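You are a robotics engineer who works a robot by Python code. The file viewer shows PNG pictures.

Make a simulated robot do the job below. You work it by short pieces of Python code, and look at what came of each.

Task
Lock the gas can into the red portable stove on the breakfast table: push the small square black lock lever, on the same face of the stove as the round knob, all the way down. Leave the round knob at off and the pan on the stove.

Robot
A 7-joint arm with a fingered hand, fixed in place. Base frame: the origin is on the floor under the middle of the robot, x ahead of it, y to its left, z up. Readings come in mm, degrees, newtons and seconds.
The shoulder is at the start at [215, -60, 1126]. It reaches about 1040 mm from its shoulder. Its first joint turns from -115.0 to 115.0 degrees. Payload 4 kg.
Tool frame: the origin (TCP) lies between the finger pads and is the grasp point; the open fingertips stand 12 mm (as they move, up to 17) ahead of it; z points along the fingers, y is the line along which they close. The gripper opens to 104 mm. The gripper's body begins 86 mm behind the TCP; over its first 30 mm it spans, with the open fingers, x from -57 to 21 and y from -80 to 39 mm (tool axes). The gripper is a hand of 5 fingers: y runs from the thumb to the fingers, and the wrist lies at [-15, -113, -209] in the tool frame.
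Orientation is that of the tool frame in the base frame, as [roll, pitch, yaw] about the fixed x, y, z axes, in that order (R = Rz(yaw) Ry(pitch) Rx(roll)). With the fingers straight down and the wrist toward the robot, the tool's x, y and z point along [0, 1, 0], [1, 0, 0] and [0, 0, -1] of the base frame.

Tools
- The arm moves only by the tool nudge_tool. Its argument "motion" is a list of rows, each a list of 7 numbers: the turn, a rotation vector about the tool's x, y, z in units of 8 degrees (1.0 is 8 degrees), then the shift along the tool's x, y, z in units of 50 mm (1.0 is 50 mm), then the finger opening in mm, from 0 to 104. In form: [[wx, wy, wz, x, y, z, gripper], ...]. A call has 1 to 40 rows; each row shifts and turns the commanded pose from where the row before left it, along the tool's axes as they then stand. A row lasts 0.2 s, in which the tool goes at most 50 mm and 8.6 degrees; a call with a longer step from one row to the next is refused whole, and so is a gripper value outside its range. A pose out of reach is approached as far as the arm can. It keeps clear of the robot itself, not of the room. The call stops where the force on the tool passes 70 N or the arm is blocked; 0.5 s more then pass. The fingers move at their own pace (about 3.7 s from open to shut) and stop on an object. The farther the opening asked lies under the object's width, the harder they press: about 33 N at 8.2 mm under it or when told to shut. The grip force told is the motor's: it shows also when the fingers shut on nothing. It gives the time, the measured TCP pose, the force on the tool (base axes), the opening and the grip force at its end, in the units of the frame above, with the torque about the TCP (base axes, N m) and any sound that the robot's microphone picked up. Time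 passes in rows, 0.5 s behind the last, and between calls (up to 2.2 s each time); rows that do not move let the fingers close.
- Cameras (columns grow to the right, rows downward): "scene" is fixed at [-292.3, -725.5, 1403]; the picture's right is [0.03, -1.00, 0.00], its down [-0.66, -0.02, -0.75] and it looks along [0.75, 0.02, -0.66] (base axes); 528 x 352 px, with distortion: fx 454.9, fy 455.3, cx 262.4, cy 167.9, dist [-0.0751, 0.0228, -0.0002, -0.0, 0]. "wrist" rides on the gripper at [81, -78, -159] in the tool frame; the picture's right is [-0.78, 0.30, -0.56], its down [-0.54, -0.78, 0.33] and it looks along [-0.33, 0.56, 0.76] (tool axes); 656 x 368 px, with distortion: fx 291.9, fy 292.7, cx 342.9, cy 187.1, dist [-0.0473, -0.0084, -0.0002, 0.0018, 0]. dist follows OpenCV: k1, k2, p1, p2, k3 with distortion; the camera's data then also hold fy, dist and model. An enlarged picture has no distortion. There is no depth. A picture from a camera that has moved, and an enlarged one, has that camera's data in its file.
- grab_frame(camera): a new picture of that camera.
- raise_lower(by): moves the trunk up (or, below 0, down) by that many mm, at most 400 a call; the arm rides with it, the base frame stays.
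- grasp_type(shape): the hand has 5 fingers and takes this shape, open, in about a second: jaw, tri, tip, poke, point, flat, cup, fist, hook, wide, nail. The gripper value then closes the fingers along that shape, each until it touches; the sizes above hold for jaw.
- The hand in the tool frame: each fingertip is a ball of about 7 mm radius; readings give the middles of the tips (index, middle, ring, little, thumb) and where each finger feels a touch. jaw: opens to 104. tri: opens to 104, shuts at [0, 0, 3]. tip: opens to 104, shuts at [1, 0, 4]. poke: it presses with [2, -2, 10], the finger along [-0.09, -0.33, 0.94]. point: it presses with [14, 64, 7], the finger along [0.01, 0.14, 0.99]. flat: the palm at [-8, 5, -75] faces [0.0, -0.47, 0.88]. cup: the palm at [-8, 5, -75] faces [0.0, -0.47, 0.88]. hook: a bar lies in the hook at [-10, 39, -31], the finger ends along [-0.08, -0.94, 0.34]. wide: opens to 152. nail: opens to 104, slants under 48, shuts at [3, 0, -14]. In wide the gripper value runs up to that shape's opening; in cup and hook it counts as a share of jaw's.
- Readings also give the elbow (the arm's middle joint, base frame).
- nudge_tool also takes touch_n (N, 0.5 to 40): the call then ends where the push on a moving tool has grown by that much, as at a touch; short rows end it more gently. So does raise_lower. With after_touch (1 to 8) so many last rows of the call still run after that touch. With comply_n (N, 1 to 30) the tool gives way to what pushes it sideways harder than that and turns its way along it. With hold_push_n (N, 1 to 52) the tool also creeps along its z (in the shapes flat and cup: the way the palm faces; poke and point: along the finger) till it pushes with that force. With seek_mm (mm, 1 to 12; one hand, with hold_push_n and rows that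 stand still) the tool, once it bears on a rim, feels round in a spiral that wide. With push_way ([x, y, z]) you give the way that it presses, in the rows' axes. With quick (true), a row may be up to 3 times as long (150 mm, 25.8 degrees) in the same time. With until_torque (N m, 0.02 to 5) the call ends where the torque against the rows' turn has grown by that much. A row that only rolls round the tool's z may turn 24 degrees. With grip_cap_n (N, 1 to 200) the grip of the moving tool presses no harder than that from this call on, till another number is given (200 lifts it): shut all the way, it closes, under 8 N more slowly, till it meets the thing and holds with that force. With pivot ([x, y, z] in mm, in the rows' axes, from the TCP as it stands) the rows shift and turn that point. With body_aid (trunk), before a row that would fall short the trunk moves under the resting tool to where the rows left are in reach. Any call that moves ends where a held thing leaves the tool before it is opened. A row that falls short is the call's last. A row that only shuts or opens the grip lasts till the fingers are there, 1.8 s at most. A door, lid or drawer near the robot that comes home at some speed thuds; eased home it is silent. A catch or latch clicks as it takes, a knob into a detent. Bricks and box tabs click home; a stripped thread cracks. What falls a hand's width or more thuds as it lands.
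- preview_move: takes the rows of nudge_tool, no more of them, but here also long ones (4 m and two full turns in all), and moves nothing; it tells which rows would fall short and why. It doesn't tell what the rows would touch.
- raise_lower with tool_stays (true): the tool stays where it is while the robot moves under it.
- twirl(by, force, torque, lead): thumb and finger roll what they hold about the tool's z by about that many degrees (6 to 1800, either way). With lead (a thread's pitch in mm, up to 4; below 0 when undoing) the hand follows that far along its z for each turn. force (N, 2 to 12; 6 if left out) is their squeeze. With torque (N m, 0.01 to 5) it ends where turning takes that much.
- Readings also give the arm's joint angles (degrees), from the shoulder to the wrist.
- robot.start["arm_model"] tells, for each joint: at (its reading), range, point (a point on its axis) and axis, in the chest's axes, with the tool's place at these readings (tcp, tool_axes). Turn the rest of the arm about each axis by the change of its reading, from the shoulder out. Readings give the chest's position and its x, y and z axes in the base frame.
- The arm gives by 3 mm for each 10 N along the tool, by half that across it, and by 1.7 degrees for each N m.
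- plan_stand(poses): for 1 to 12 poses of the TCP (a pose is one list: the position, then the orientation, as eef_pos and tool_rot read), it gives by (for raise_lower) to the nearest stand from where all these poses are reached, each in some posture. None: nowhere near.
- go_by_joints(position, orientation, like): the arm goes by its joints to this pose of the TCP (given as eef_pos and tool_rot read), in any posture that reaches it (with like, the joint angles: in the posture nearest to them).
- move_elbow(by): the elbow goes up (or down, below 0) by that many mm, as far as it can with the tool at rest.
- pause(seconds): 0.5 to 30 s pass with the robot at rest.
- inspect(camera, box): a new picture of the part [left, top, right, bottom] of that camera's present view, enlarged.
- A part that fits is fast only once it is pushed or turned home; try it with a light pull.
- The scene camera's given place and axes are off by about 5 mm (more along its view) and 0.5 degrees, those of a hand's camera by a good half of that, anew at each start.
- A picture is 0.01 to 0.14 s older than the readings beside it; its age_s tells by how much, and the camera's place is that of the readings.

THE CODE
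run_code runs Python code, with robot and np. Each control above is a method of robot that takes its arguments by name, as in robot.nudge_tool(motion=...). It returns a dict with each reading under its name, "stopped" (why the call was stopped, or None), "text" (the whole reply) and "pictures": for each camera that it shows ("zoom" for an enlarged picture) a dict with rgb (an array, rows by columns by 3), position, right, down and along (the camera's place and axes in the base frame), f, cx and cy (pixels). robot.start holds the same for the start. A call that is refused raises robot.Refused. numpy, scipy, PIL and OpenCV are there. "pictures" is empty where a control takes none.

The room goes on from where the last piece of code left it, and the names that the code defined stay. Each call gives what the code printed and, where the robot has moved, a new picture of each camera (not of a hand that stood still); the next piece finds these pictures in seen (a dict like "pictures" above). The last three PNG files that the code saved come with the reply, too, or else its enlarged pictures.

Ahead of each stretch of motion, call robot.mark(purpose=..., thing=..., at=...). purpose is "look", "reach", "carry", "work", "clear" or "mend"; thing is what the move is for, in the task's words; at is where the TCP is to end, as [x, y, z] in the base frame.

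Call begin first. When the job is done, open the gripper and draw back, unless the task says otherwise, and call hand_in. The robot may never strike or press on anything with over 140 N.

Request:
begin()

```text
The code runs in /workdir/runs/start0.
clock: 0.0
eef_pos: [411.4, -457.3, 978.7]
tool_rot: [-180.0, 0.0, 90.0]
ft_force: [0.6, 0.1, 1.1]
wrist_torque: [0.03, 0.01, -0.01]
finger_gap: 103.7
finger_force: 0.1
shape: jaw
fingertips: [[6.0, 58.1, 3.1], [-11.3, 58.8, 4.5], [-27.9, 58.8, 0.1], [-42.7, 57.1, -18.9], [-0.3, -59.4, 2.0]]
joint angles: [64.3, 24.3, -16.8, 128.2, -110.2, -46.7, 42.2]
elbow: [294.8, -249.5, 1498.1]
trunk travel left (down, up): [-661.0, 249.0]
chest position: [215.5, -1.0, 1126.0]
chest axes: [[1.0, 0.0004, -0.0006], [-0.0004, 1.0, 0.0009], [0.0006, -0.0009, 1.0]]
at 0 s; pictures: scene, wrist
```

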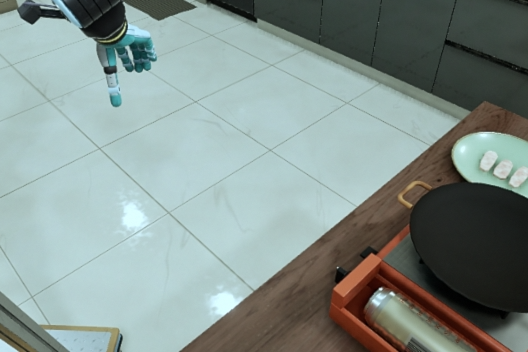

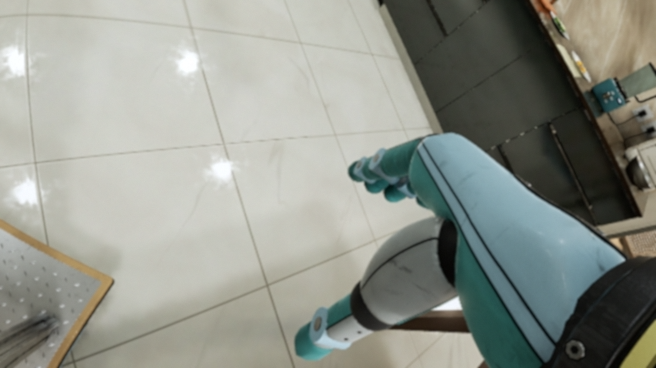

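```python
import numpy as np, cv2
from PIL import Image
print({k:v for k,v in robot.start.items() if k not in('pictures','text')})
for c,p in robot.start['pictures'].items():
    print(c,{k:v for k,v in p.items() if k!='rgb'})
r=robot.inspect(camera='scene',box=[310,220,420,330])
z=r['pictures']['zoom'];print({k:v for k,v in z.items() if k!='rgb'},z['rgb'].shape)
z1=z
Image.fromarray(z['rgb']).save('a.png')
r=robot.inspect(camera='scene',box=[264,130,528,352])
z2=r['pictures']['zoom']
Image.fromarray(z2['rgb']).save('b.png')
```

```text
{'stopped': None, 'clock': 0.0, 'eef_pos': [411.4, -457.3, 978.7], 'tool_rot': [-180.0, 0.0, 90.0], 'ft_force': [0.6, 0.1, 1.1], 'wrist_torque': [0.03, 0.01, -0.01], 'finger_gap': 103.7, 'finger_force': 0.1, 'shape': 'jaw', 'fingertips': [[6.0, 58.1, 3.1], [-11.3, 58.8, 4.5], [-27.9, 58.8, 0.1], [-42.7, 57.1, -18.9], [-0.3, -59.4, 2.0]], 'joint angles': [64.3, 24.3, -16.8, 128.2, -110.2, -46.7, 42.2], 'elbow': [294.8, -249.5, 1498.1], 'trunk travel left (down, up)': [-661.0, 249.0], 'chest position': [215.5, -1.0, 1126.0], 'chest axes': [[1.0, 0.0004, -0.0006], [-0.0004, 1.0, 0.0009], [0.0006, -0.0009, 1.0]], 'arm_model': {'at': [64.28, 24.26, -16.84, 128.16, -110.15, -46.69, 42.15], 'range': [[-112.0, 112.0], [-18.0, 155.0], [-147.0, 147.0], [2.0, 147.0], [-164.0, 164.0], [-115.0, 115.0], [-172.0, 172.0]], 'point': [[-0.6, -59.0, -99.4], [-0.7, -59.0, 0.6], [21.9, -105.9, 116.6], [79.4, -252.1, 371.6], [85.8, -345.1, 285.7], [81.4, -470.2, 62.7], [123.6, -470.2, 6.9]], 'axis': [[0.0006, -0.0009, -1.0], [0.901, 0.4339, 0.0002], [0.1777, -0.3693, 0.9122], [0.977, 0.1771, -0.1186], [-0.0172, -0.4892, -0.872], [-0.5361, 0.7407, -0.405], [0.6023, -0.0005, -0.7983]], 'slides': [False, False, False, False, False, False, False], 'tcp': [195.0,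 -455.4, -146.4], 'tool_axes': [[-0.0005, 1.0, -0.001], [1.0, 0.0005, 0.0006], [0.0006, -0.001, -1.0]]}}
scene {'position': array([-292.3, -725.5, 1403. ]), 'right': array([ 0.0315, -0.9995,  0.    ]), 'down': array([-0.6586, -0.0207, -0.7522]), 'along': array([ 0.7518,  0.0237, -0.6589]), 'f': 454.9, 'cx': 262.4, 'cy': 167.9, 'fy': 455.3, 'dist': array([-0.0751,  0.0228, -0.0002, -0.    ,  0.    ]), 'model': 'radial', 'age_s': 0.078}
wrist {'position': array([ 334.3, -376.7, 1136.6]), 'right': array([ 0.2972, -0.7768,  0.5552]), 'down': array([-0.7762, -0.5352, -0.3334]), 'along': array([ 0.5561, -0.3319, -0.762 ]), 'f': 291.9, 'cx': 342.9, 'cy': 187.1, 'fy': 292.7, 'dist': array([-0.0473, -0.0084, -0.0002,  0.0018,  0.    ]), 'model': 'radial', 'age_s': 0.035}
{'position': array([-292.3, -725.5, 1403. ]), 'right': array([ 0.0315, -0.9995,  0.    ]), 'down': array([-0.6586, -0.0207, -0.7522]), 'along': array([ 0.7518,  0.0237, -0.6589]), 'f': 1428.3, 'cx': -62.8, 'cy': -163.7, 'age_s': 0.078} (354, 528, 3)
at 0 s; pictures: a.png, b.png
```

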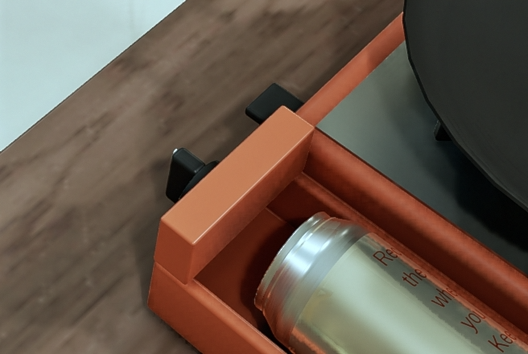

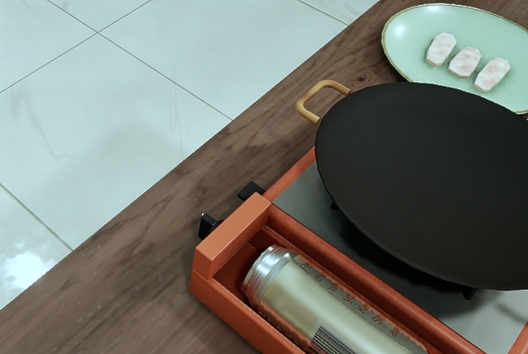

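```python
r=robot.inspect(camera='scene',box=[320,235,408,295])
z3=r['pictures']['zoom'];print({k:v for k,v in z3.items() if k!='rgb'},z3['rgb'].shape)
Image.fromarray(z3['rgb']).resize((z3['rgb'].shape[1]*2,z3['rgb'].shape[0]*2),Image.BICUBIC).save('a.png')
def ray(p,u,v):
    if 'dist' in p:
        K=np.array([[p['f'],0,p['cx']],[0,p.get('fy',p['f']),p['cy']],[0,0,1]])
        x,y=cv2.undistortPoints(np.array([[[u,v]]],float),K,np.array(p['dist']))[0,0]
    else:
        x=(u-p['cx'])/p['f'];y=(v-p['cy'])/p['f']
    d=np.array(p['along'])+x*np.array(p['right'])+y*np.array(p['down'])
    return np.array(p['position']),d/np.linalg.norm(d)
def atz(p,u,v,z):
    o,d=ray(p,u,v);return o+d*(z-o[2])/d[2]
s=robot.start['pictures']['scene']
for zz in (700,750,800,900):
    print(zz,atz(s,182,350,zz),atz(s,485,102,zz),atz(s,370,252,zz+70),atz(s,342,273,zz+60))
Image.fromarray(s['rgb']).resize((1584,1056),Image.BICUBIC).save('b.png')
```

```text
{'position': array([-292.3, -725.5, 1403. ]), 'right': array([ 0.0315, -0.9995,  0.    ]), 'down': array([-0.6586, -0.0207, -0.7522]), 'along': array([ 0.7518,  0.0237, -0.6589]), 'f': 2621.2, 'cx': -327.7, 'cy': -387.5, 'age_s': 0.078} (354, 528, 3)
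700 [  56.96026388 -583.68890574  700.        ] [  816.83383507 -1330.4821839    700.        ] [ 212.33515857 -898.38804402  770.        ] [ 173.83194167 -846.68429306  760.        ]
750 [  32.11956233 -593.77504331  750.        ] [  737.94807155 -1287.45357907   750.        ] [ 172.47456153 -884.73180042  820.        ] [ 137.58528991 -837.26094213  810.        ]
800 [   7.27886077 -603.86118088  800.        ] [  659.06230803 -1244.42497424   800.        ] [ 132.61396449 -871.07555682  870.        ] [ 101.33863814 -827.83759119  860.        ]
900 [ -42.40254234 -624.03345602  900.        ] [  501.29078099 -1158.36776458   900.        ] [  52.8927704  -843.76306961  970.        ] [  28.84533462 -808.99088931  960.        ]
at 0 s; pictures: a.png, b.png
```

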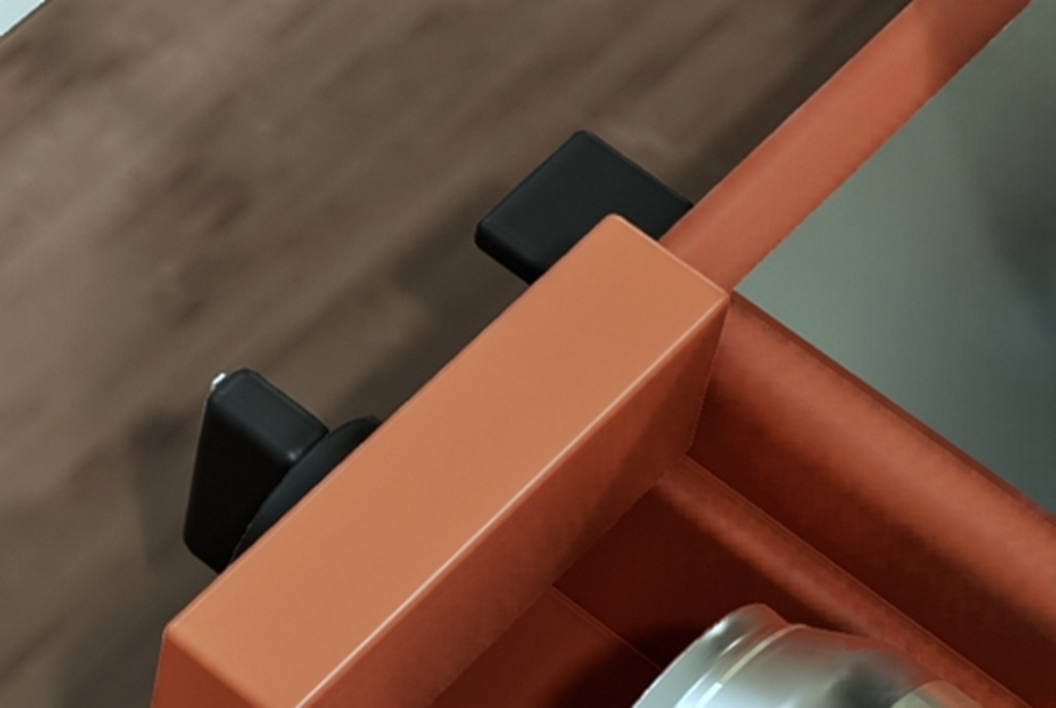

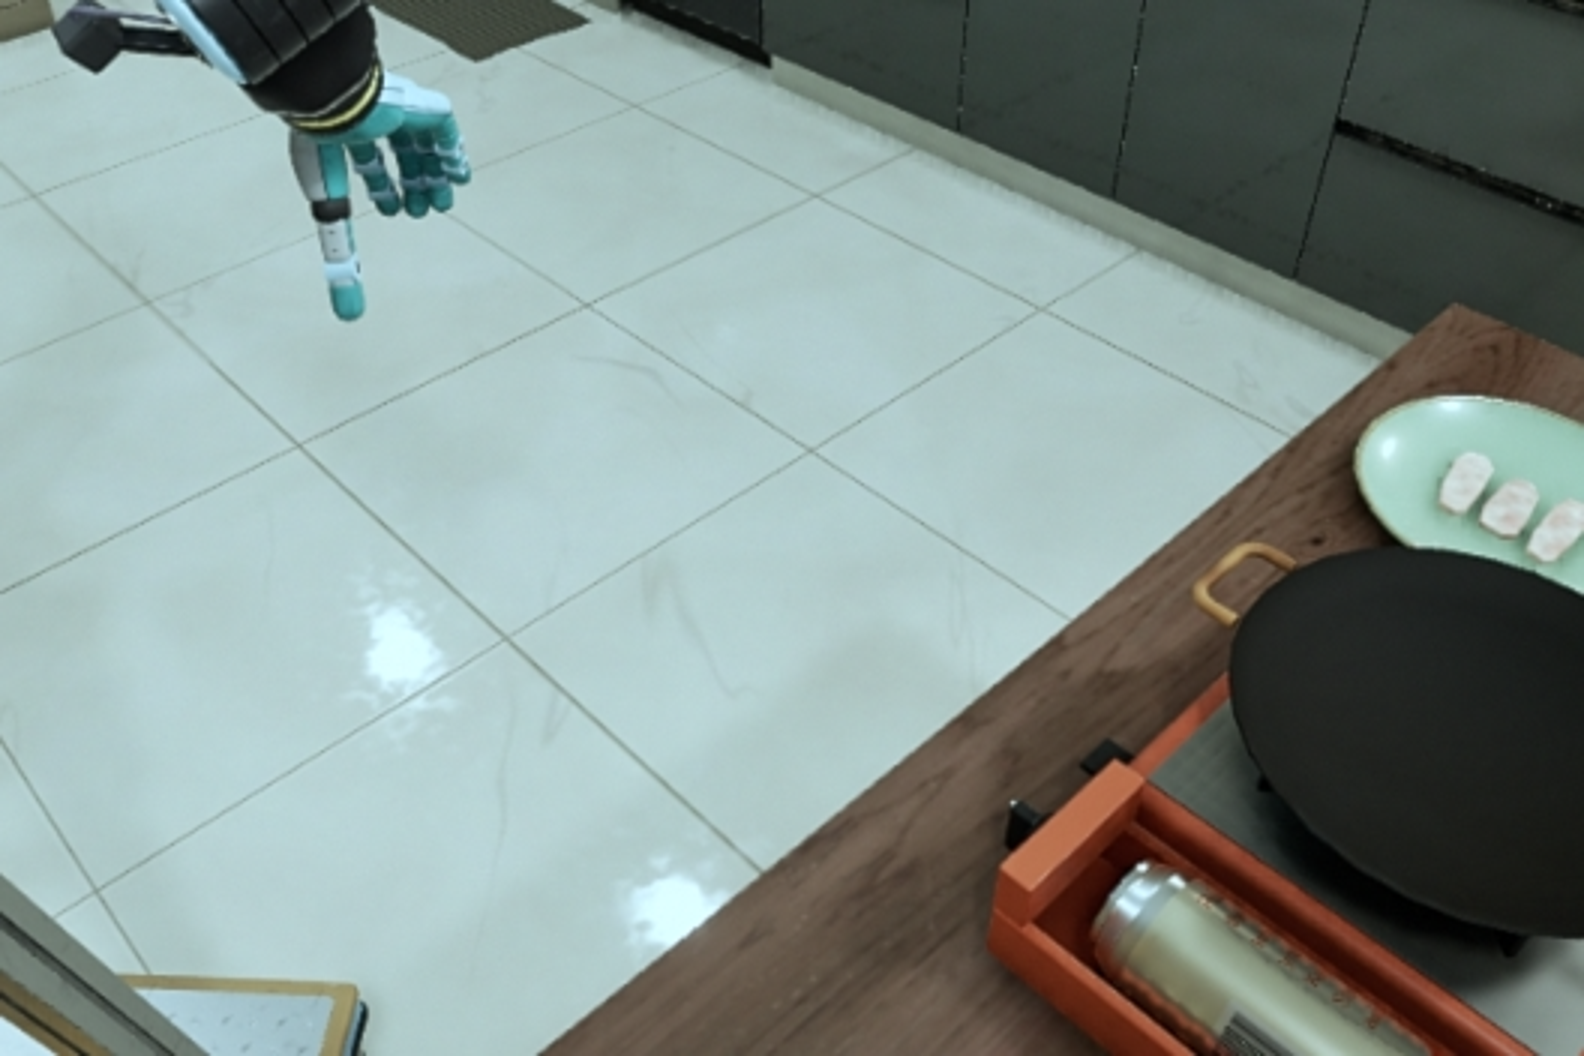

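```python
from scipy.spatial.transform import Rotation as Rot, Slerp
np.set_printoptions(precision=2,suppress=True)
# z3 picture coordinates (saved at 2x)
def P3(u,v,z): return atz(z3,(u+.5)/2-.5,(v+.5)/2-.5,z)
A=P3(166,630,845);B=P3(612,212,845);C=P3(729,293,845);D=P3(300,705,845)
print(A,B,C,D,np.degrees(np.arctan2(*(B-A)[[1,0]])),np.degrees(np.arctan2(*(C-D)[[1,0]])),np.degrees(np.arctan2(*(B-C)[[1,0]])),np.linalg.norm(B-A),np.linalg.norm(B-C))
a=P3(476,226,820);b=P3(581,128,820);c=P3(692,204,820)
print(a,b,c,np.linalg.norm(b-a),np.linalg.norm(c-b),np.degrees(np.arctan2(*(b-a)[[1,0]])),np.degrees(np.arctan2(*(b-c)[[1,0]])))
def Rof(rpy): return Rot.from_euler('xyz',rpy,degrees=True)
def toolR(yaw,tilt,side=0):
    return Rof([180,0,yaw])*Rot.from_euler('x',-tilt,degrees=True)*Rot.from_euler('y',side,degrees=True)
def rows_path(p0,R0,poses,grip):
    rows=[];p=np.array(p0,float);R=R0
    for q,Q in poses:
        w=np.degrees((R.inv()*Q).as_rotvec())/8
        d=R.inv().apply(np.array(q)-p)/50
        rows.append([*map(float,w),*map(float,d),grip]);p=np.array(q,float);R=Q
    return rows
def line(p0,R0,p1,R1,n,ease=True):
    sl=Slerp([0,1],Rot.concatenate([R0,R1]));out=[]
    if ease:
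        v=np.minimum(1,np.minimum(np.arange(1,n+1),np.arange(n,0,-1))/3.5);ts=np.cumsum(v)/v.sum()
    else: ts=np.arange(1,n+1)/n
    for t in ts:
        t=min(t,1);out.append((np.array(p0)*(1-t)+np.array(p1)*t,sl(t)))
    return out
p0=np.array(robot.start['eef_pos']);R0=Rof(robot.start['tool_rot'])
tipT=np.array([14,64,7.])
n=np.array([.70,.71,0])
for yaw in (-30,-45,-60):
  for tilt in (0,15):
    R1=toolR(yaw,tilt)
    L=np.array([172,-885,820.])
    pre=L+n*40+[0,0,90]-R1.apply(tipT)
    fin=L-[0,0,35]-R1.apply(tipT)
    rows=rows_path(p0,R0,line(p0,R0,pre,R1,24)+line(pre,R1,fin,R1,5,False),104)
    r=robot.preview_move(motion=rows)
    print(yaw,tilt,R1.apply([0,0,1]),pre,r['text'])
```

```text
[  84.03 -815.23  845.  ] [ 150.7  -880.08  845.  ] [ 137.85 -893.41  845.  ] [  73.86 -830.67  845.  ] -44.205772728046774 -44.434197628811596 46.06325181057383 93.00977437259452 18.518512017272847
[ 167.52 -867.8   820.  ] [ 185.29 -884.85  820.  ] [ 172.3  -898.34  820.  ] 24.63180336441307 18.72321660641273 -43.82157276141494 46.05494695299698
-30 0 [-0. -0. -1.] [ 219.88 -794.17  917.  ] every row is in reach
fingertips at the last pose, as now bent (base frame): [[167.0, -875.0, 789.0], [152.0, -867.0, 788.0], [138.0, -859.0, 792.0], [126.0, -850.0, 811.0], [221.0, -771.0, 790.0]]
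-30 15 [-0.13 -0.22 -0.97] [ 219.69 -794.49  900.2 ] every row is in reach
fingertips at the last pose, as now bent (base frame): [[168.0, -874.0, 788.0], [153.0, -866.0, 787.0], [138.0, -857.0, 791.0], [129.0, -844.0, 809.0], [219.0, -773.0, 759.0]]
-45 0 [-0. -0. -1.] [ 235.36 -801.45  917.  ] every row is in reach
fingertips at the last pose, as now bent (base frame): [[170.0, -874.0, 789.0], [157.0, -863.0, 788.0], [145.0, -851.0, 792.0], [136.0, -839.0, 811.0], [248.0, -787.0, 790.0]]
-45 15 [-0.18 -0.18 -0.97] [ 235.09 -801.71  900.2 ] every row is in reach
fingertips at the last pose, as now bent (base frame): [[171.0, -873.0, 787.0], [158.0, -862.0, 787.0], [147.0, -849.0, 790.0], [141.0, -834.0, 808.0], [247.0, -789.0, 758.0]]
-60 0 [-0. -0. -1.] [ 248.43 -812.48  917.  ] every row is in reach
fingertips at the last pose, as now bent (base frame): [[172.0, -874.0, 789.0], [163.0, -860.0, 788.0], [154.0, -845.0, 792.0], [149.0, -831.0, 811.0], [271.0, -810.0, 790.0]]
-60 15 [-0.22 -0.13 -0.97] [ 248.11 -812.66  900.2 ] every row is in reach
fingertips at the last pose, as now bent (base frame): [[173.0, -874.0, 788.0], [164.0, -860.0, 787.0], [156.0, -844.0, 791.0], [154.0, -828.0, 809.0], [268.0, -812.0, 758.0]]
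at 0 s; pictures: scene, wrist
```

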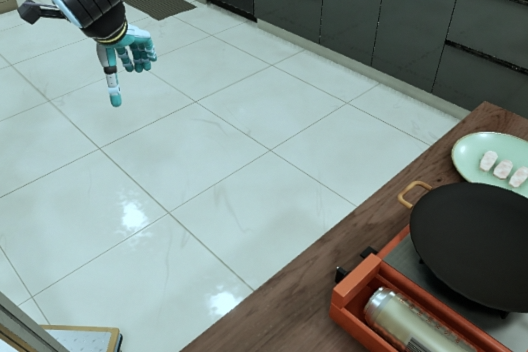

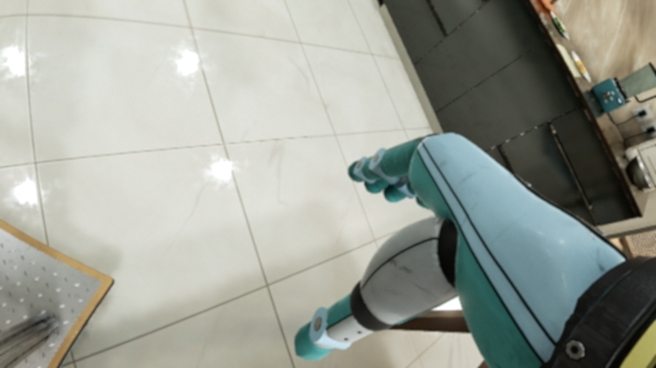

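```python
n=np.array([np.cos(np.radians(45.8)),np.sin(np.radians(45.8)),0]);t=np.array([n[1],-n[0],0])
R1=toolR(-50,10)
L=np.array([172,-885,820.])
pre=L+n*65+[0,0,95]-R1.apply(tipT)
print(pre)
robot.mark(purpose='reach',thing='lock lever of the stove',at=[float(x) for x in pre])
r=robot.grasp_type(shape='point');print(r['text']);last=r
z=robot.inspect(camera='scene',box=[60,0,220,120])['pictures']['zoom']
Image.fromarray(z['rgb']).save('a.png')
```

```text
[ 257.53 -786.38  910.78]
clock: 1.6
eef_pos: [411.2, -457.4, 977.8]
tool_rot: [-179.9, -0.1, 90.0]
ft_force: [0.4, 0.2, -0.8]
wrist_torque: [0.02, 0.0, 0.0]
finger_gap: 0.0
finger_force: 0.0
shape: point
fingertips: [[14.3, 62.9, 1.0], [-10.0, -7.9, -52.5], [-25.2, -9.1, -57.8], [-37.8, -11.6, -60.9], [19.8, 33.2, -27.6]]
joint angles: [64.3, 24.3, -16.9, 128.2, -110.2, -46.7, 42.2]
elbow: [294.8, -249.5, 1498.1]
trunk travel left (down, up): [-661.0, 249.0]
chest position: [215.5, -1.0, 1126.0]
chest axes: [[1.0, 0.0, -0.0006], [0.0, 1.0, 0.0009], [0.0006, -0.0009, 1.0]]
at 2 s; pictures: scene, wrist, a.png
```

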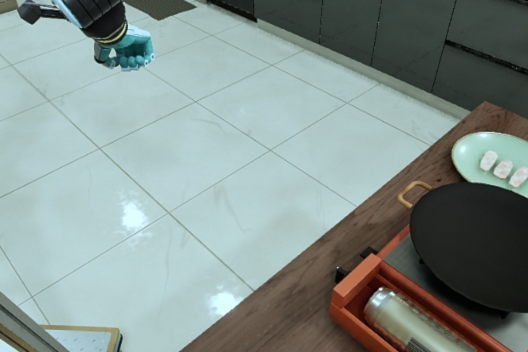

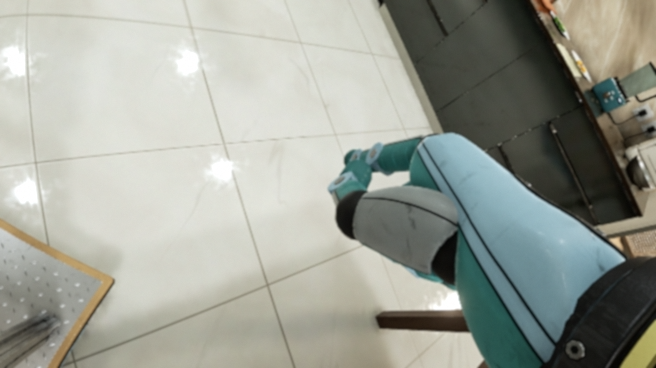

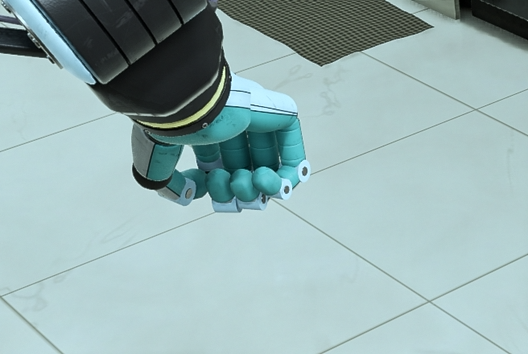

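```python
G=104
pc=np.array(robot.start['eef_pos']);Rc=Rof(robot.start['tool_rot'])
rows=rows_path(pc,Rc,line(pc,Rc,pre,R1,20),G)
pv=robot.preview_move(motion=rows);print(pv['text'])
if 'every row is in reach' in pv['text']:
    r=robot.nudge_tool(motion=rows);print(r['text']);last=r
    pc=pre.copy();Rc=R1
    print(R1.as_euler('xyz',degrees=True))
```

```text
every row is in reach
fingertips at the last pose, as now bent (base frame): [[218.0, -836.0, 921.0], [263.0, -767.0, 961.0], [256.0, -753.0, 967.0], [249.0, -742.0, 970.0], [247.0, -818.0, 943.0]]
clock: 6.8
eef_pos: [256.1, -786.2, 911.9]
tool_rot: [169.9, 0.2, -49.8]
ft_force: [0.5, -0.5, 0.0]
wrist_torque: [0.0, -0.01, 0.01]
finger_gap: 0.0
finger_force: 0.0
shape: point
fingertips: [[13.0, 59.5, 2.5], [-9.4, -6.9, -57.3], [-25.1, -8.7, -61.8], [-36.9, -8.6, -66.7], [17.5, 31.8, -27.0]]
joint angles: [44.8, 66.4, -54.6, 87.3, 10.0, 22.3, 64.7]
elbow: [474.5, -363.3, 1272.7]
joints allow a turn about the tool's z of: [100.0, -80.0]
trunk travel left (down, up): [-661.0, 249.0]
chest position: [215.6, -1.5, 1126.0]
chest axes: [[1.0, 0.0, -0.0008], [0.0, 1.0, 0.0013], [0.0008, -0.0013, 1.0]]
[170.   0. -50.]
at 7 s; pictures: scene, wrist
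```

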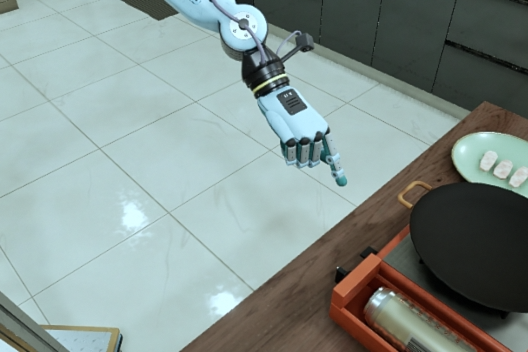

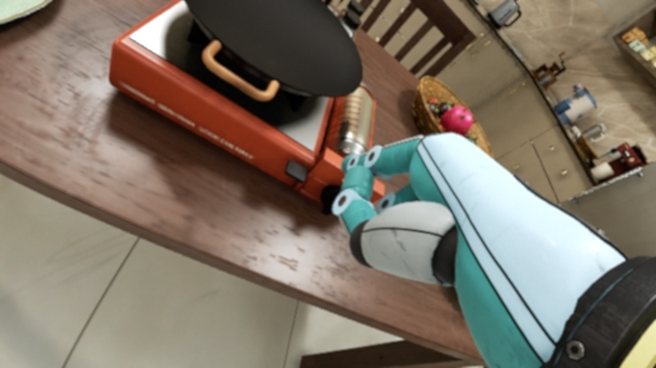

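```python
w1=seen['wrist']
def zoom(cam,box,name,k=2):
    z=robot.inspect(camera=cam,box=box)['pictures']['zoom']
    Image.fromarray(z['rgb']).resize((z['rgb'].shape[1]*k,z['rgb'].shape[0]*k),Image.BICUBIC).save(name)
    return z
wz=zoom('wrist',[255,140,365,202],'a.png')
wz2=zoom('wrist',[190,80,430,230],'b.png')
sz=zoom('scene',[280,120,380,195],'c.png')
print({k:v for k,v in wz.items() if k!='rgb'},wz['rgb'].shape)
```

```text
{'position': array([ 389.2, -780.4, 1054.1]), 'right': array([-0.65,  0.47,  0.6 ]), 'down': array([ 0.19,  0.87, -0.46]), 'along': array([-0.73, -0.18, -0.65]), 'f': 1729.9, 'cx': 524.9, 'cy': 282.2, 'age_s': 0.021} (373, 656, 3)
at 7 s; pictures: a.png, b.png, c.png
```

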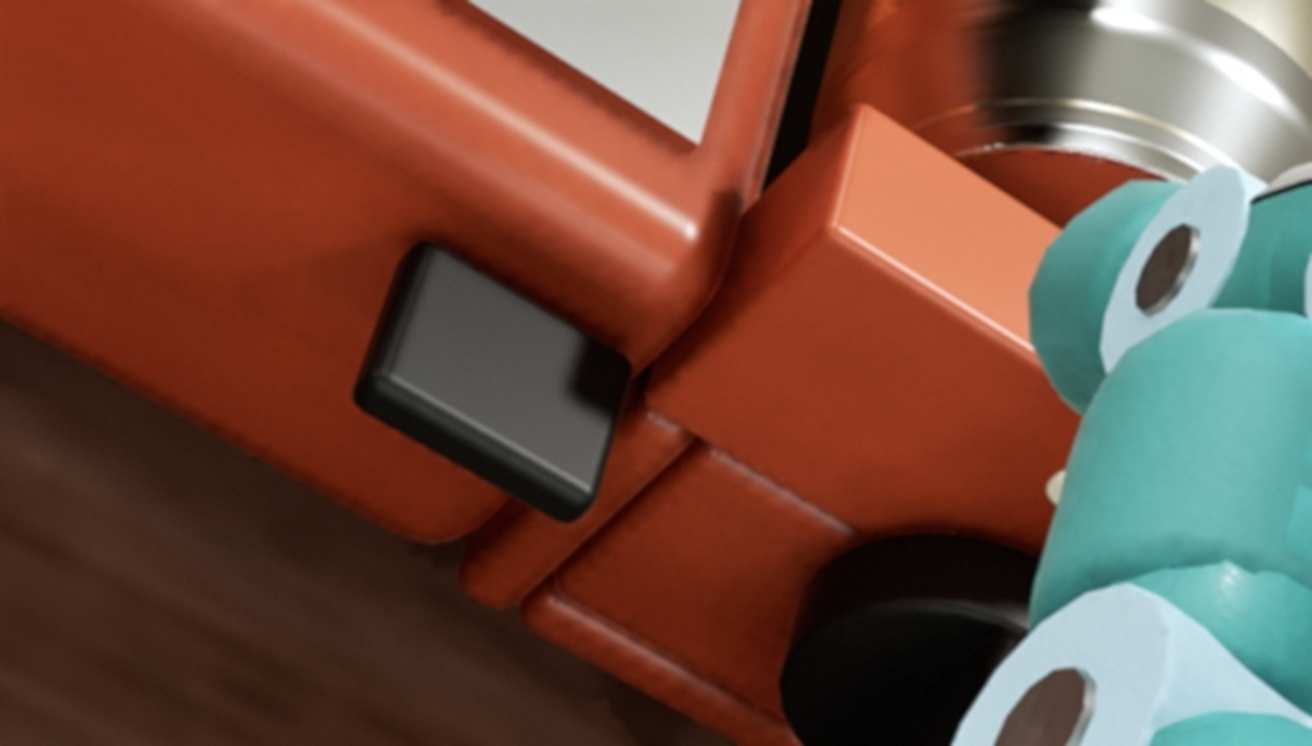

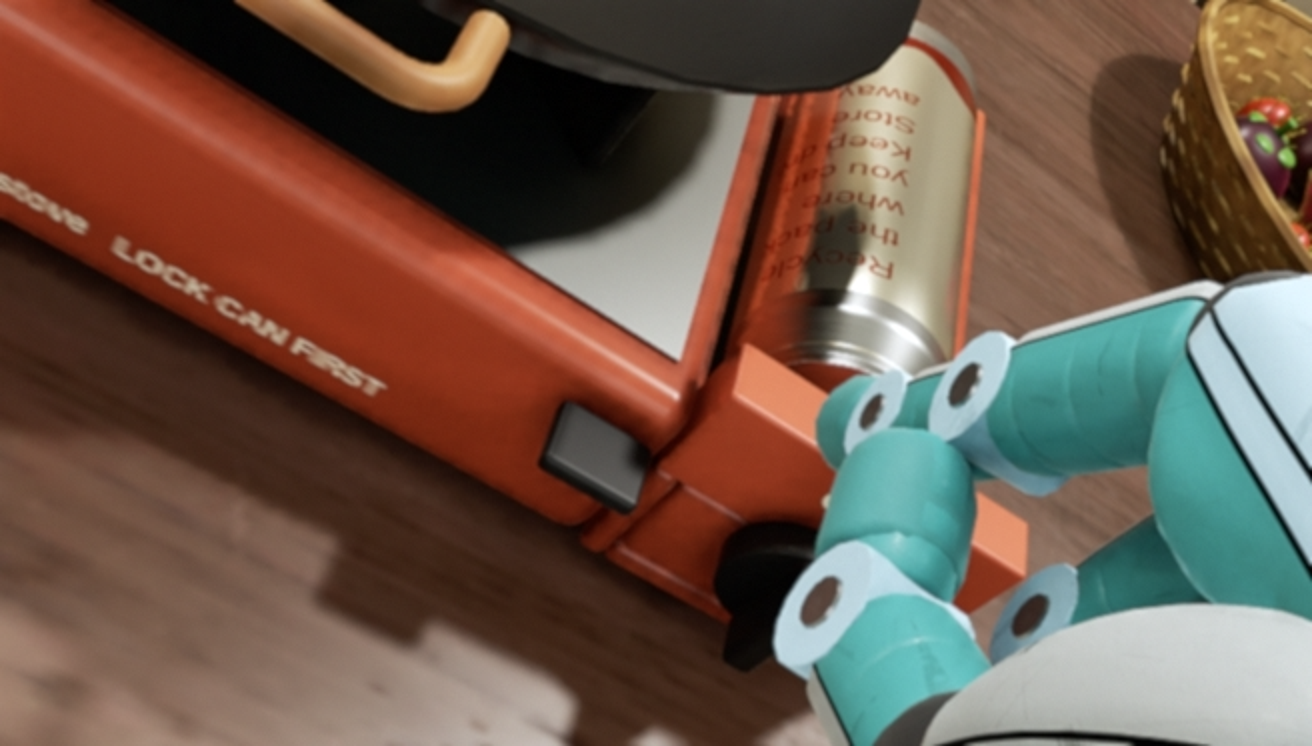

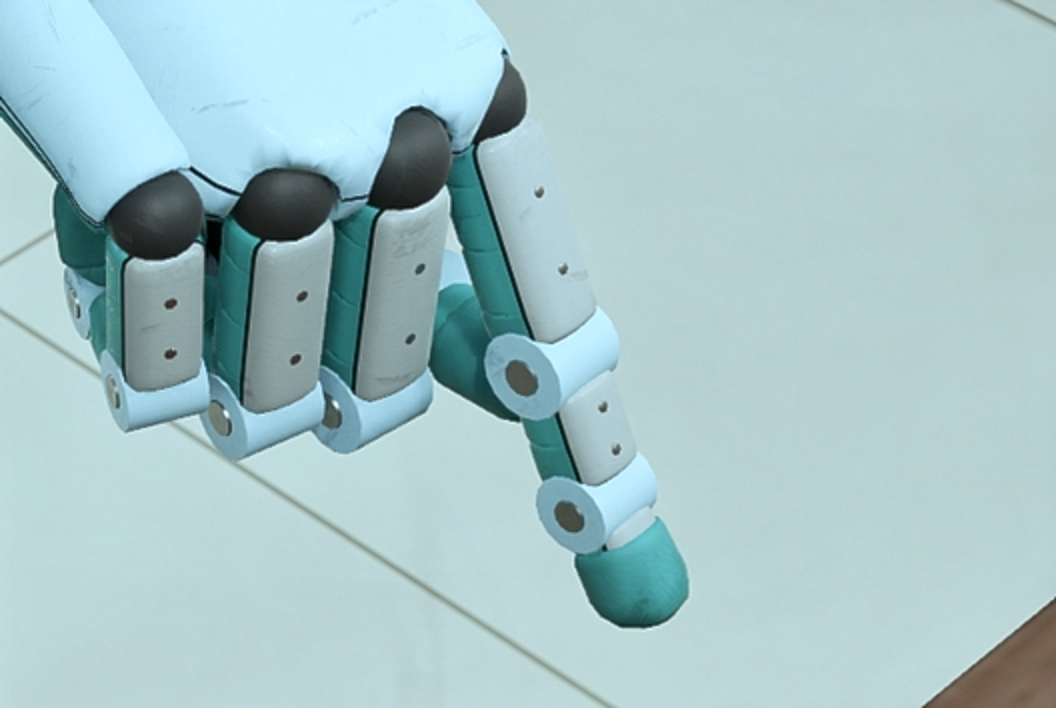

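```python
def h(u,v,k=2): return ((u+.5)/k-.5,(v+.5)/k-.5)
def tri(*obs):
    A=np.zeros((3,3));b=np.zeros(3);rs=[]
    for p,uv in obs:
        o,d=ray(p,*uv);M=np.eye(3)-np.outer(d,d);A+=M;b+=M@o;rs.append((o,M))
    x=np.linalg.solve(A,b);return x,[round(float(np.linalg.norm(M@(x-o))),1) for o,M in rs]
def proj(p,X,k=2):
    d=np.array(X)-p['position'];zz=d@p['along']
    return (np.array([p['f']*(d@p['right'])/zz+p['cx'],p['f']*(d@p['down'])/zz+p['cy']])+.5)*k-.5
def ntz(x): return np.array([x@n,x@t,x[2]])
pts={'blockfront':((612,213),(836,228)),'blockback':((729,293),(862,104)),'lev_out_pan':((581,130),(378,374)),'lev_out_knob':((478,226),(594,494))}
for k,(a,b) in pts.items():
    x,e=tri((z3,h(*a)),(wz,h(*b)));print(k,x,ntz(x),e)
def tipw(r,i=0): return np.array(r['eef_pos'])+Rof(r['tool_rot']).apply(r['fingertips'][i])
T=tipw(last);print('tip',T,ntz(T),proj(sz,T),proj(wz,T),proj(wz2,T))
x,e=tri((sz,h(638,578)),(wz,h(1135,292)));print(x,ntz(x),e)
```

```text
blockfront [ 153.38 -879.86  840.83] [-523.85  723.37  840.83] [1.3, 1.3]
blockback [ 140.78 -893.14  840.41] [-542.16  723.59  840.41] [1.6, 1.6]
lev_out_pan [ 189.5  -885.37  813.95] [-502.62  753.11  813.95] [1.1, 1.1]
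lev_out_knob [ 172.19 -868.69  813.76] [-502.73  729.07  813.76] [0.9, 0.9]
tip [ 219.43 -834.24  919.83] [-445.1   738.92  919.83] [651.26 627.51] [1124.94  290.55] [855.21 420.83]
[ 225.42 -831.96  925.24] [-439.29  741.62  925.24] [0.1, 0.1]
at 7 s; pictures: none, as the robot has not moved
```

```python
def W(a,b,z): return n*a+t*b+np.array([0,0,z])
tipc=np.array(last['fingertips'][0])
hov=W(-514.5,738.5,833)-R1.apply(tipc)
robot.mark(purpose='reach',thing='lock lever of the stove',at=[float(x) for x in hov])
rows=rows_path(pc,Rc,line(pc,Rc,hov,R1,7),G)
r=robot.nudge_tool(motion=rows);print(r['text']);last=r;pc=hov.copy()
T=tipw(last);print(ntz(T))
wz3=zoom('wrist',[280,135,390,197],'a.png')
sz3=zoom('scene',[320,215,420,290],'b.png')
print(proj(wz3,T),proj(sz3,T))
```

```text
clock: 8.7
eef_pos: [205.0, -834.7, 826.2]
tool_rot: [170.0, 0.1, -49.8]
ft_force: [-0.2, -0.1, -0.3]
wrist_torque: [0.01, 0.01, 0.0]
finger_gap: 0.0
finger_force: 0.0
shape: point
fingertips: [[13.0, 59.5, 2.5], [-9.4, -6.9, -57.3], [-25.1, -8.7, -61.8], [-36.9, -8.6, -66.7], [17.5, 31.8, -27.0]]
joint angles: [55.0, 76.7, -51.1, 75.3, 11.9, 20.3, 65.2]
elbow: [430.9, -418.3, 1197.9]
joints allow a turn about the tool's z of: [60.0, -80.0]
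trunk travel left (down, up): [-661.0, 249.0]
chest position: [215.9, -1.3, 1125.6]
chest axes: [[1.0, 0.0, -0.0007], [0.0, 1.0, 0.0015], [0.0007, -0.0015, 1.0]]
[-515.5   736.08  834.05]
[832.81 360.6 ] [528.95 313.86]
at 9 s; pictures: scene, wrist, a.png, b.png
```

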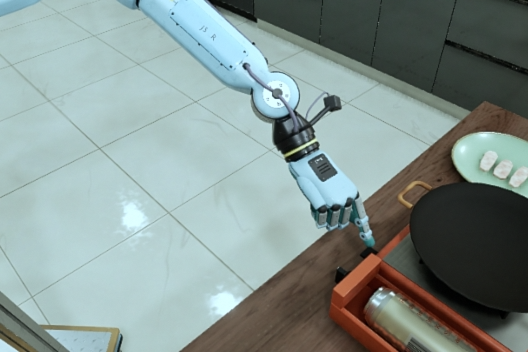

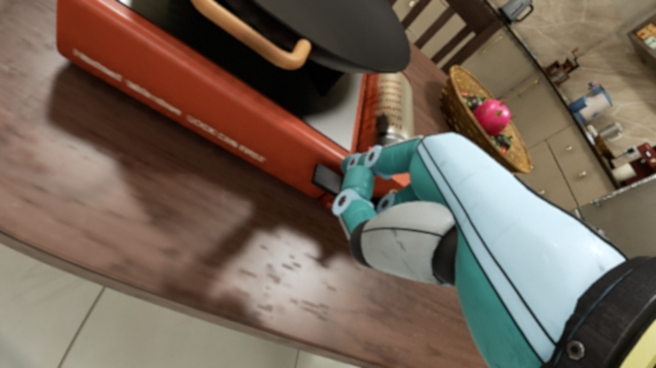

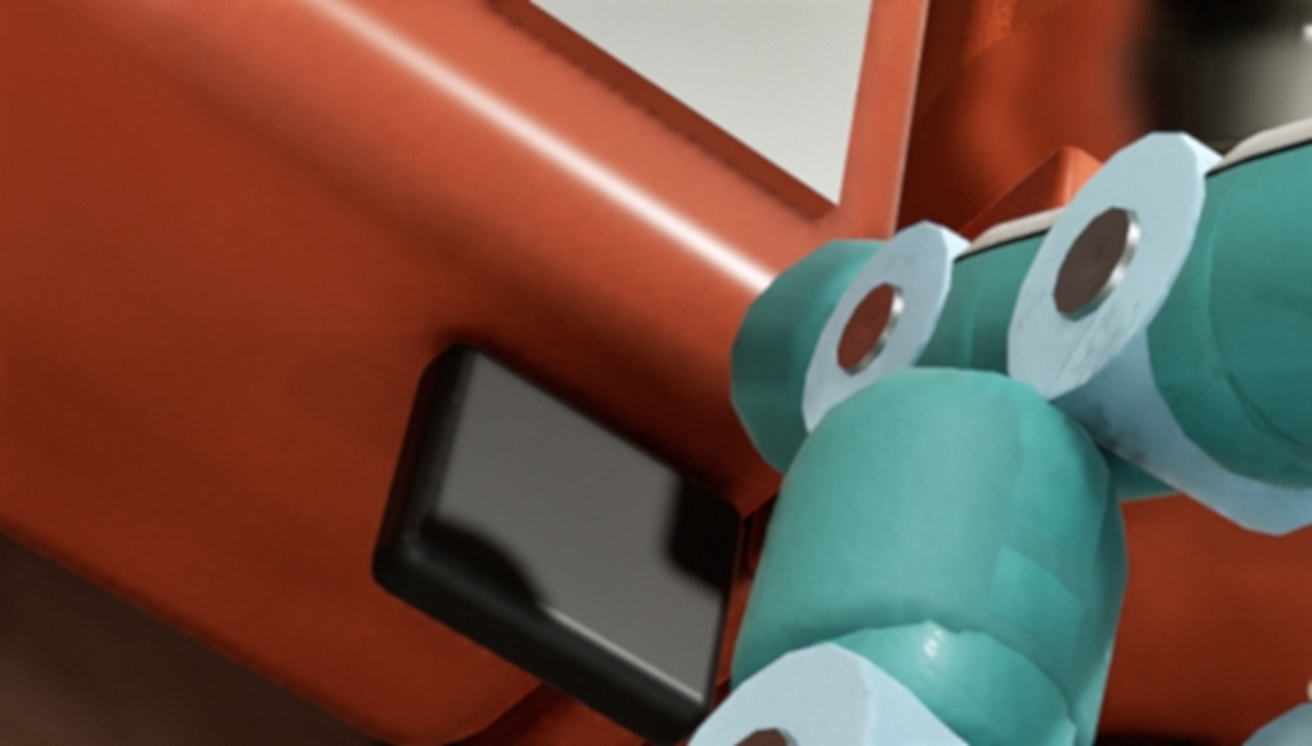

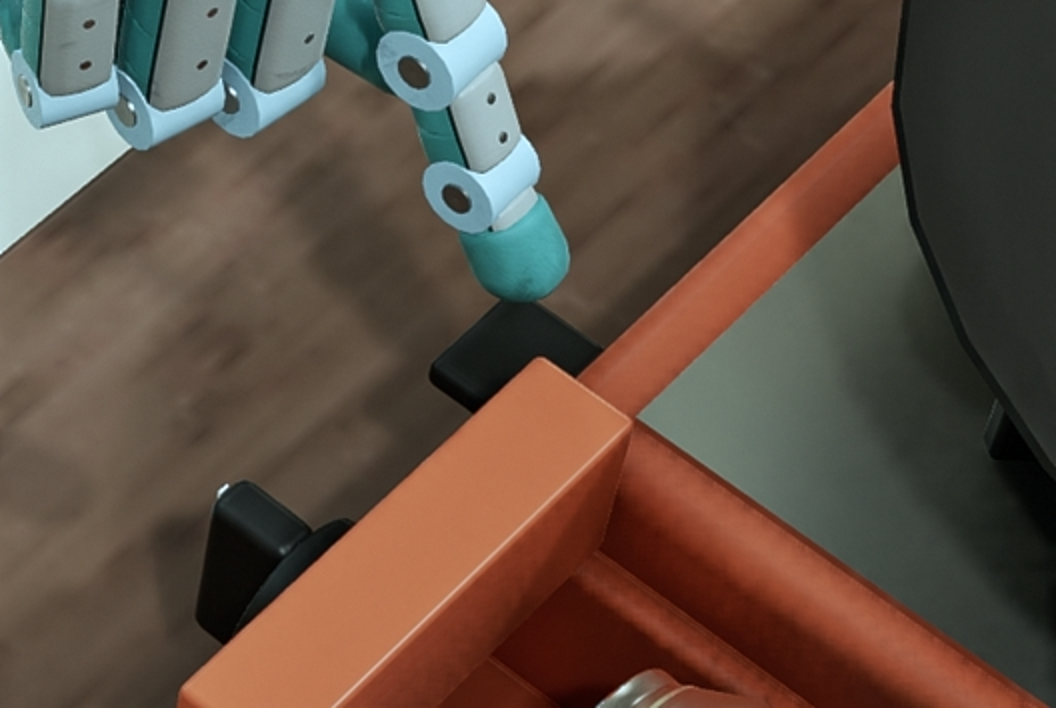

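```python
xt,e=tri((sz3,h(522,256)),(wz3,h(838,356)));print('tip',ntz(xt),e,'reading',ntz(T))
for k,(a,b) in {'lev_out_pan':((581,130),(408,542)),'lev_out_knob':((478,226),(708,708)),'blockback':((729,293),(1068,145))}.items():
    x,e=tri((z3,h(*a)),(wz3,h(*b)));print(k,ntz(x),e,'rel tip',ntz(x-xt))
for k,(a,b) in {'lev_out_pan':((378,374),(408,542)),'lev_in_pan':((424,241),(462,343)),'lev_in_knob':((630,362),(741,512)),'blockback':((862,104),(1068,145)),'plate':((699,146),(837,205))}.items():
    x,e=tri((wz,h(*a)),(wz3,h(*b)));print('ww',k,ntz(x),e)
for uv in [(408,542),(708,708),(462,343),(741,512)]:
    print(ntz(atz(wz3,*h(*uv),808)))
# bottom edge of face
for p,uv in [(wz3,(0,520)),(wz3,(370,738)),(wz,(0,318)),(wz,(390,533))]:
    o,d=ray(p,*h(*uv));x=o+d*(-529-o@n)/(d@n);print('bottom',ntz(x))
s_before=zoom('scene',[320,225,500,345],'c.png')
```

```text
tip [-509.3   740.08  840.4 ] [0.6, 0.6] reading [-515.5   736.08  834.05]
lev_out_pan [-502.64  753.5   813.81] [0.8, 0.8] rel tip [  6.66  13.42 -26.59]
lev_out_knob [-502.86  729.34  813.81] [0.6, 0.6] rel tip [  6.44 -10.74 -26.59]
blockback [-542.27  724.06  840.34] [1.2, 1.2] rel tip [-32.97 -16.02  -0.06]
ww lev_out_pan [-505.74  751.14  809.51] [0.1, 0.1]
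ww lev_in_pan [-521.76  751.84  811.98] [0.2, 0.2]
ww lev_in_knob [-521.68  727.87  811.95] [0.3, 0.3]
ww blockback [-543.89  721.63  837.93] [0.3, 0.3]
ww plate [-538.95  732.49  826.01] [0.3, 0.3]
[-507.27  750.47  808.  ]
[-507.69  725.55  808.  ]
[-526.23  750.1   808.  ]
[-526.16  725.49  808.  ]
bottom [-529.    764.49  763.76]
bottom [-529.    729.14  761.85]
bottom [-529.    777.53  761.71]
bottom [-529.    729.81  761.06]
at 9 s; pictures: c.png
```

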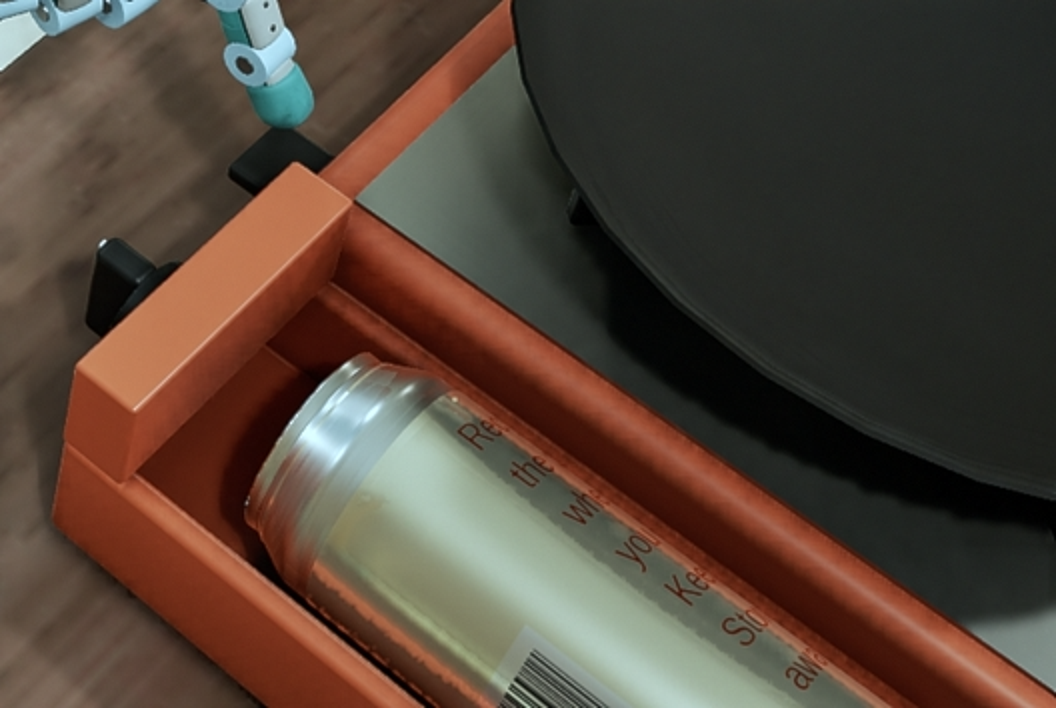

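```python
p1=pc+W(-1,1.3,-15)
poses=line(pc,Rc,p1,Rc,3,False)+line(p1,Rc,p1-[0,0,39],Rc,13,False)
robot.mark(purpose='work',thing='lock lever of the stove',at=[float(x) for x in poses[-1][0]])
r=robot.nudge_tool(motion=rows_path(pc,Rc,poses,G),touch_n=20);print(r['text']);last=r
T=tipw(last);print(ntz(T))
wz4=zoom('wrist',[260,115,410,200],'a.png')
sz4=zoom('scene',[320,225,500,345],'b.png')
```

```text
clock: 12.5
eef_pos: [205.1, -836.5, 776.7]
tool_rot: [168.7, -0.4, -49.8]
ft_force: [2.2, 3.3, 11.3]
wrist_torque: [-0.59, 0.47, -0.03]
finger_gap: 0.0
finger_force: 0.1
shape: point
fingertips: [[14.4, 66.7, -2.9], [-9.4, -6.9, -57.3], [-25.1, -8.7, -61.8], [-36.9, -8.6, -66.7], [17.5, 31.8, -27.0]]
touch: [[13.9, 65.4, 3.1], -, -, -, -]
joint angles: [54.7, 83.1, -52.3, 72.7, 13.6, 18.5, 69.0]
elbow: [434.3, -425.8, 1150.4]
joints allow a turn about the tool's z of: [50.0, -70.0]
trunk travel left (down, up): [-661.0, 249.0]
chest position: [215.7, -0.4, 1126.2]
chest axes: [[1.0, 0.0001, -0.0007], [-0.0001, 1.0, 0.0008], [0.0007, -0.0008, 1.0]]
[-522.63  738.11  792.71]
at 12 s; pictures: scene, wrist, a.png, b.png
```

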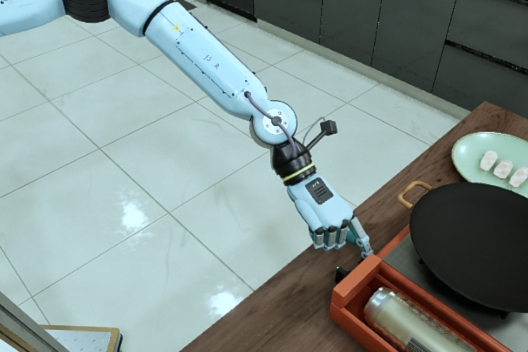

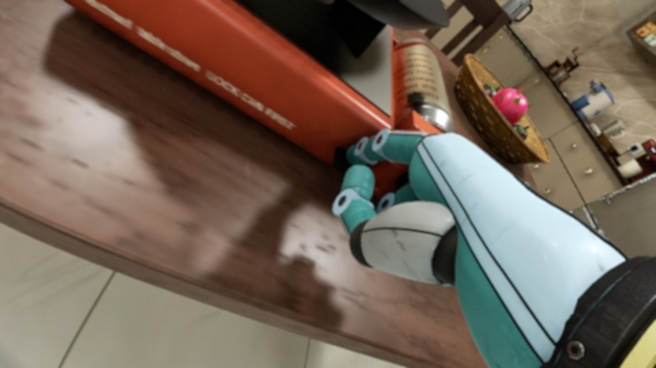

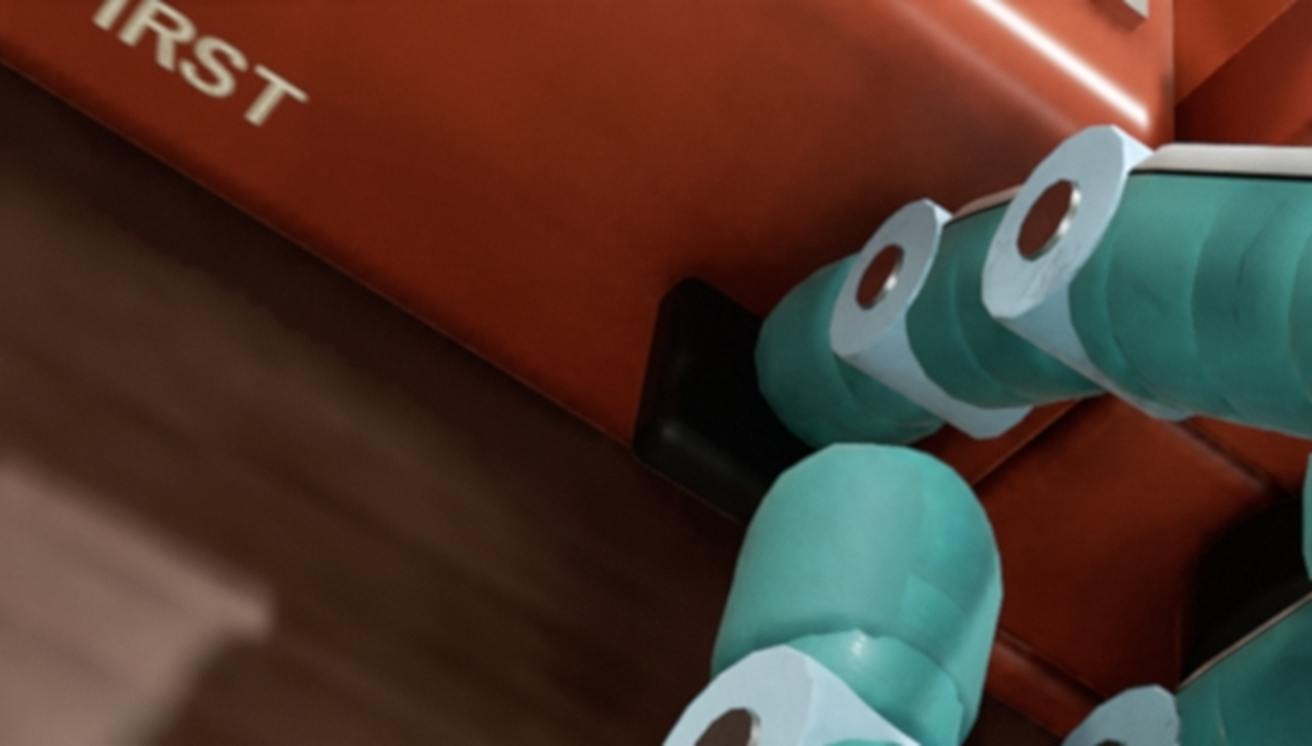

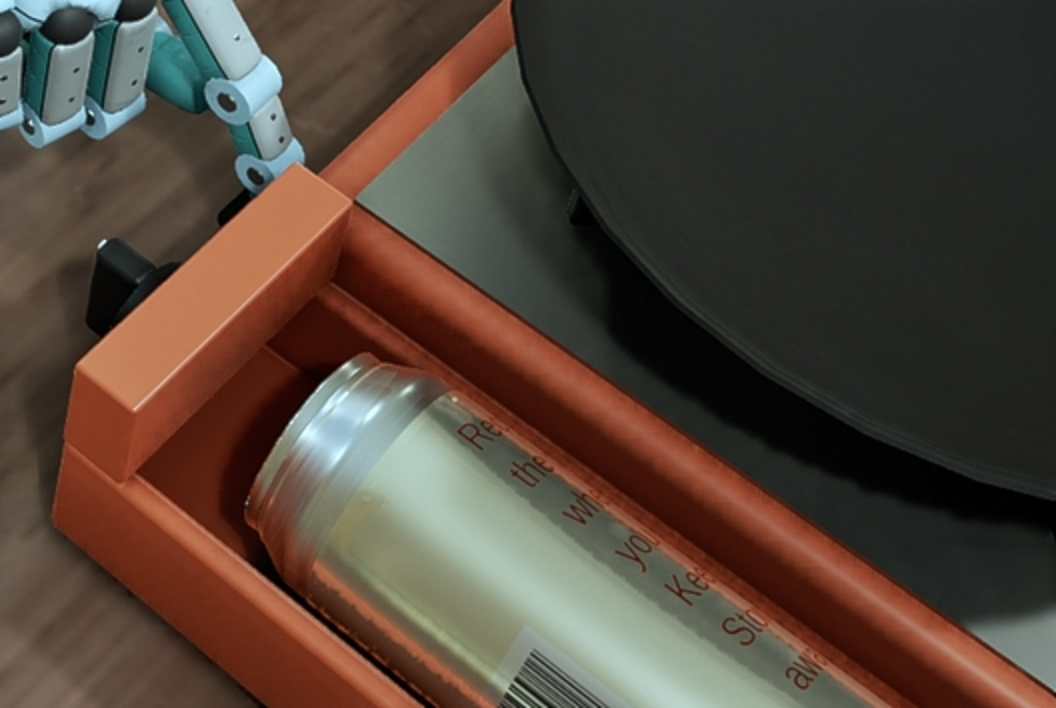

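```python
print({k:v for k,v in last.items() if k not in('pictures','text')})
def atn(p,uv,nn):
    o,d=ray(p,*h(*uv));return ntz(o+d*(nn-o@n)/(d@n))
def att(p,uv,tt):
    o,d=ray(p,*h(*uv));return ntz(o+d*(tt-o@t)/(d@t))
print('before',atn(wz3,(408,542),-507.5),atn(wz3,(462,343),-526.2),atn(wz3,(374,572),-507.5))
print('now',atn(wz4,(664,428),-507.5),atn(wz4,(692,277),-526.2),atn(wz4,(634,450),-507.5))
sz5=zoom('scene',[320,235,408,295],'a.png')
print('scene before',atn(s_before,(229,172),-502.8),'now',atn(sz4,(219,215),-502.8))
x,e=tri((z3,h(187,545)),(wz2,h(750,668)));print('knob bottom',ntz(x)-[6.2,4,6.3],e)
print('knob top',atn(z3,(212,390),x@n)-[6.2,4,6.3])
```

```text
{'stopped': None, 'clock': 12.5, 'eef_pos': [205.1, -836.5, 776.7], 'tool_rot': [168.7, -0.4, -49.8], 'ft_force': [2.2, 3.3, 11.3], 'wrist_torque': [-0.59, 0.47, -0.03], 'finger_gap': 0.0, 'finger_force': 0.1, 'shape': 'point', 'fingertips': [[14.4, 66.7, -2.9], [-9.4, -6.9, -57.3], [-25.1, -8.7, -61.8], [-36.9, -8.6, -66.7], [17.5, 31.8, -27.0]], 'touch': [[13.9, 65.4, 3.1], None, None, None, None], 'joint angles': [54.7, 83.1, -52.3, 72.7, 13.6, 18.5, 69.0], 'elbow': [434.3, -425.8, 1150.4], "joints allow a turn about the tool's z of": [50.0, -70.0], 'trunk travel left (down, up)': [-661.0, 249.0], 'chest position': [215.7, -0.4, 1126.2], 'chest axes': [[1.0, 0.0001, -0.0007], [-0.0001, 1.0, 0.0008], [0.0007, -0.0008, 1.0]]}
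before [-507.5   750.36  807.75] [-526.2   750.11  808.03] [-507.5   750.36  803.51]
now [-507.5   749.52  786.27] [-526.2   749.72  786.9 ] [-507.5   749.89  782.42]
scene before [-502.8   730.81  810.9 ] now [-502.8   730.67  790.94]
knob bottom [-503.69  671.97  779.38] [0.9, 0.9]
knob top [-503.69  672.96  814.07]
at 12 s; pictures: a.png
```

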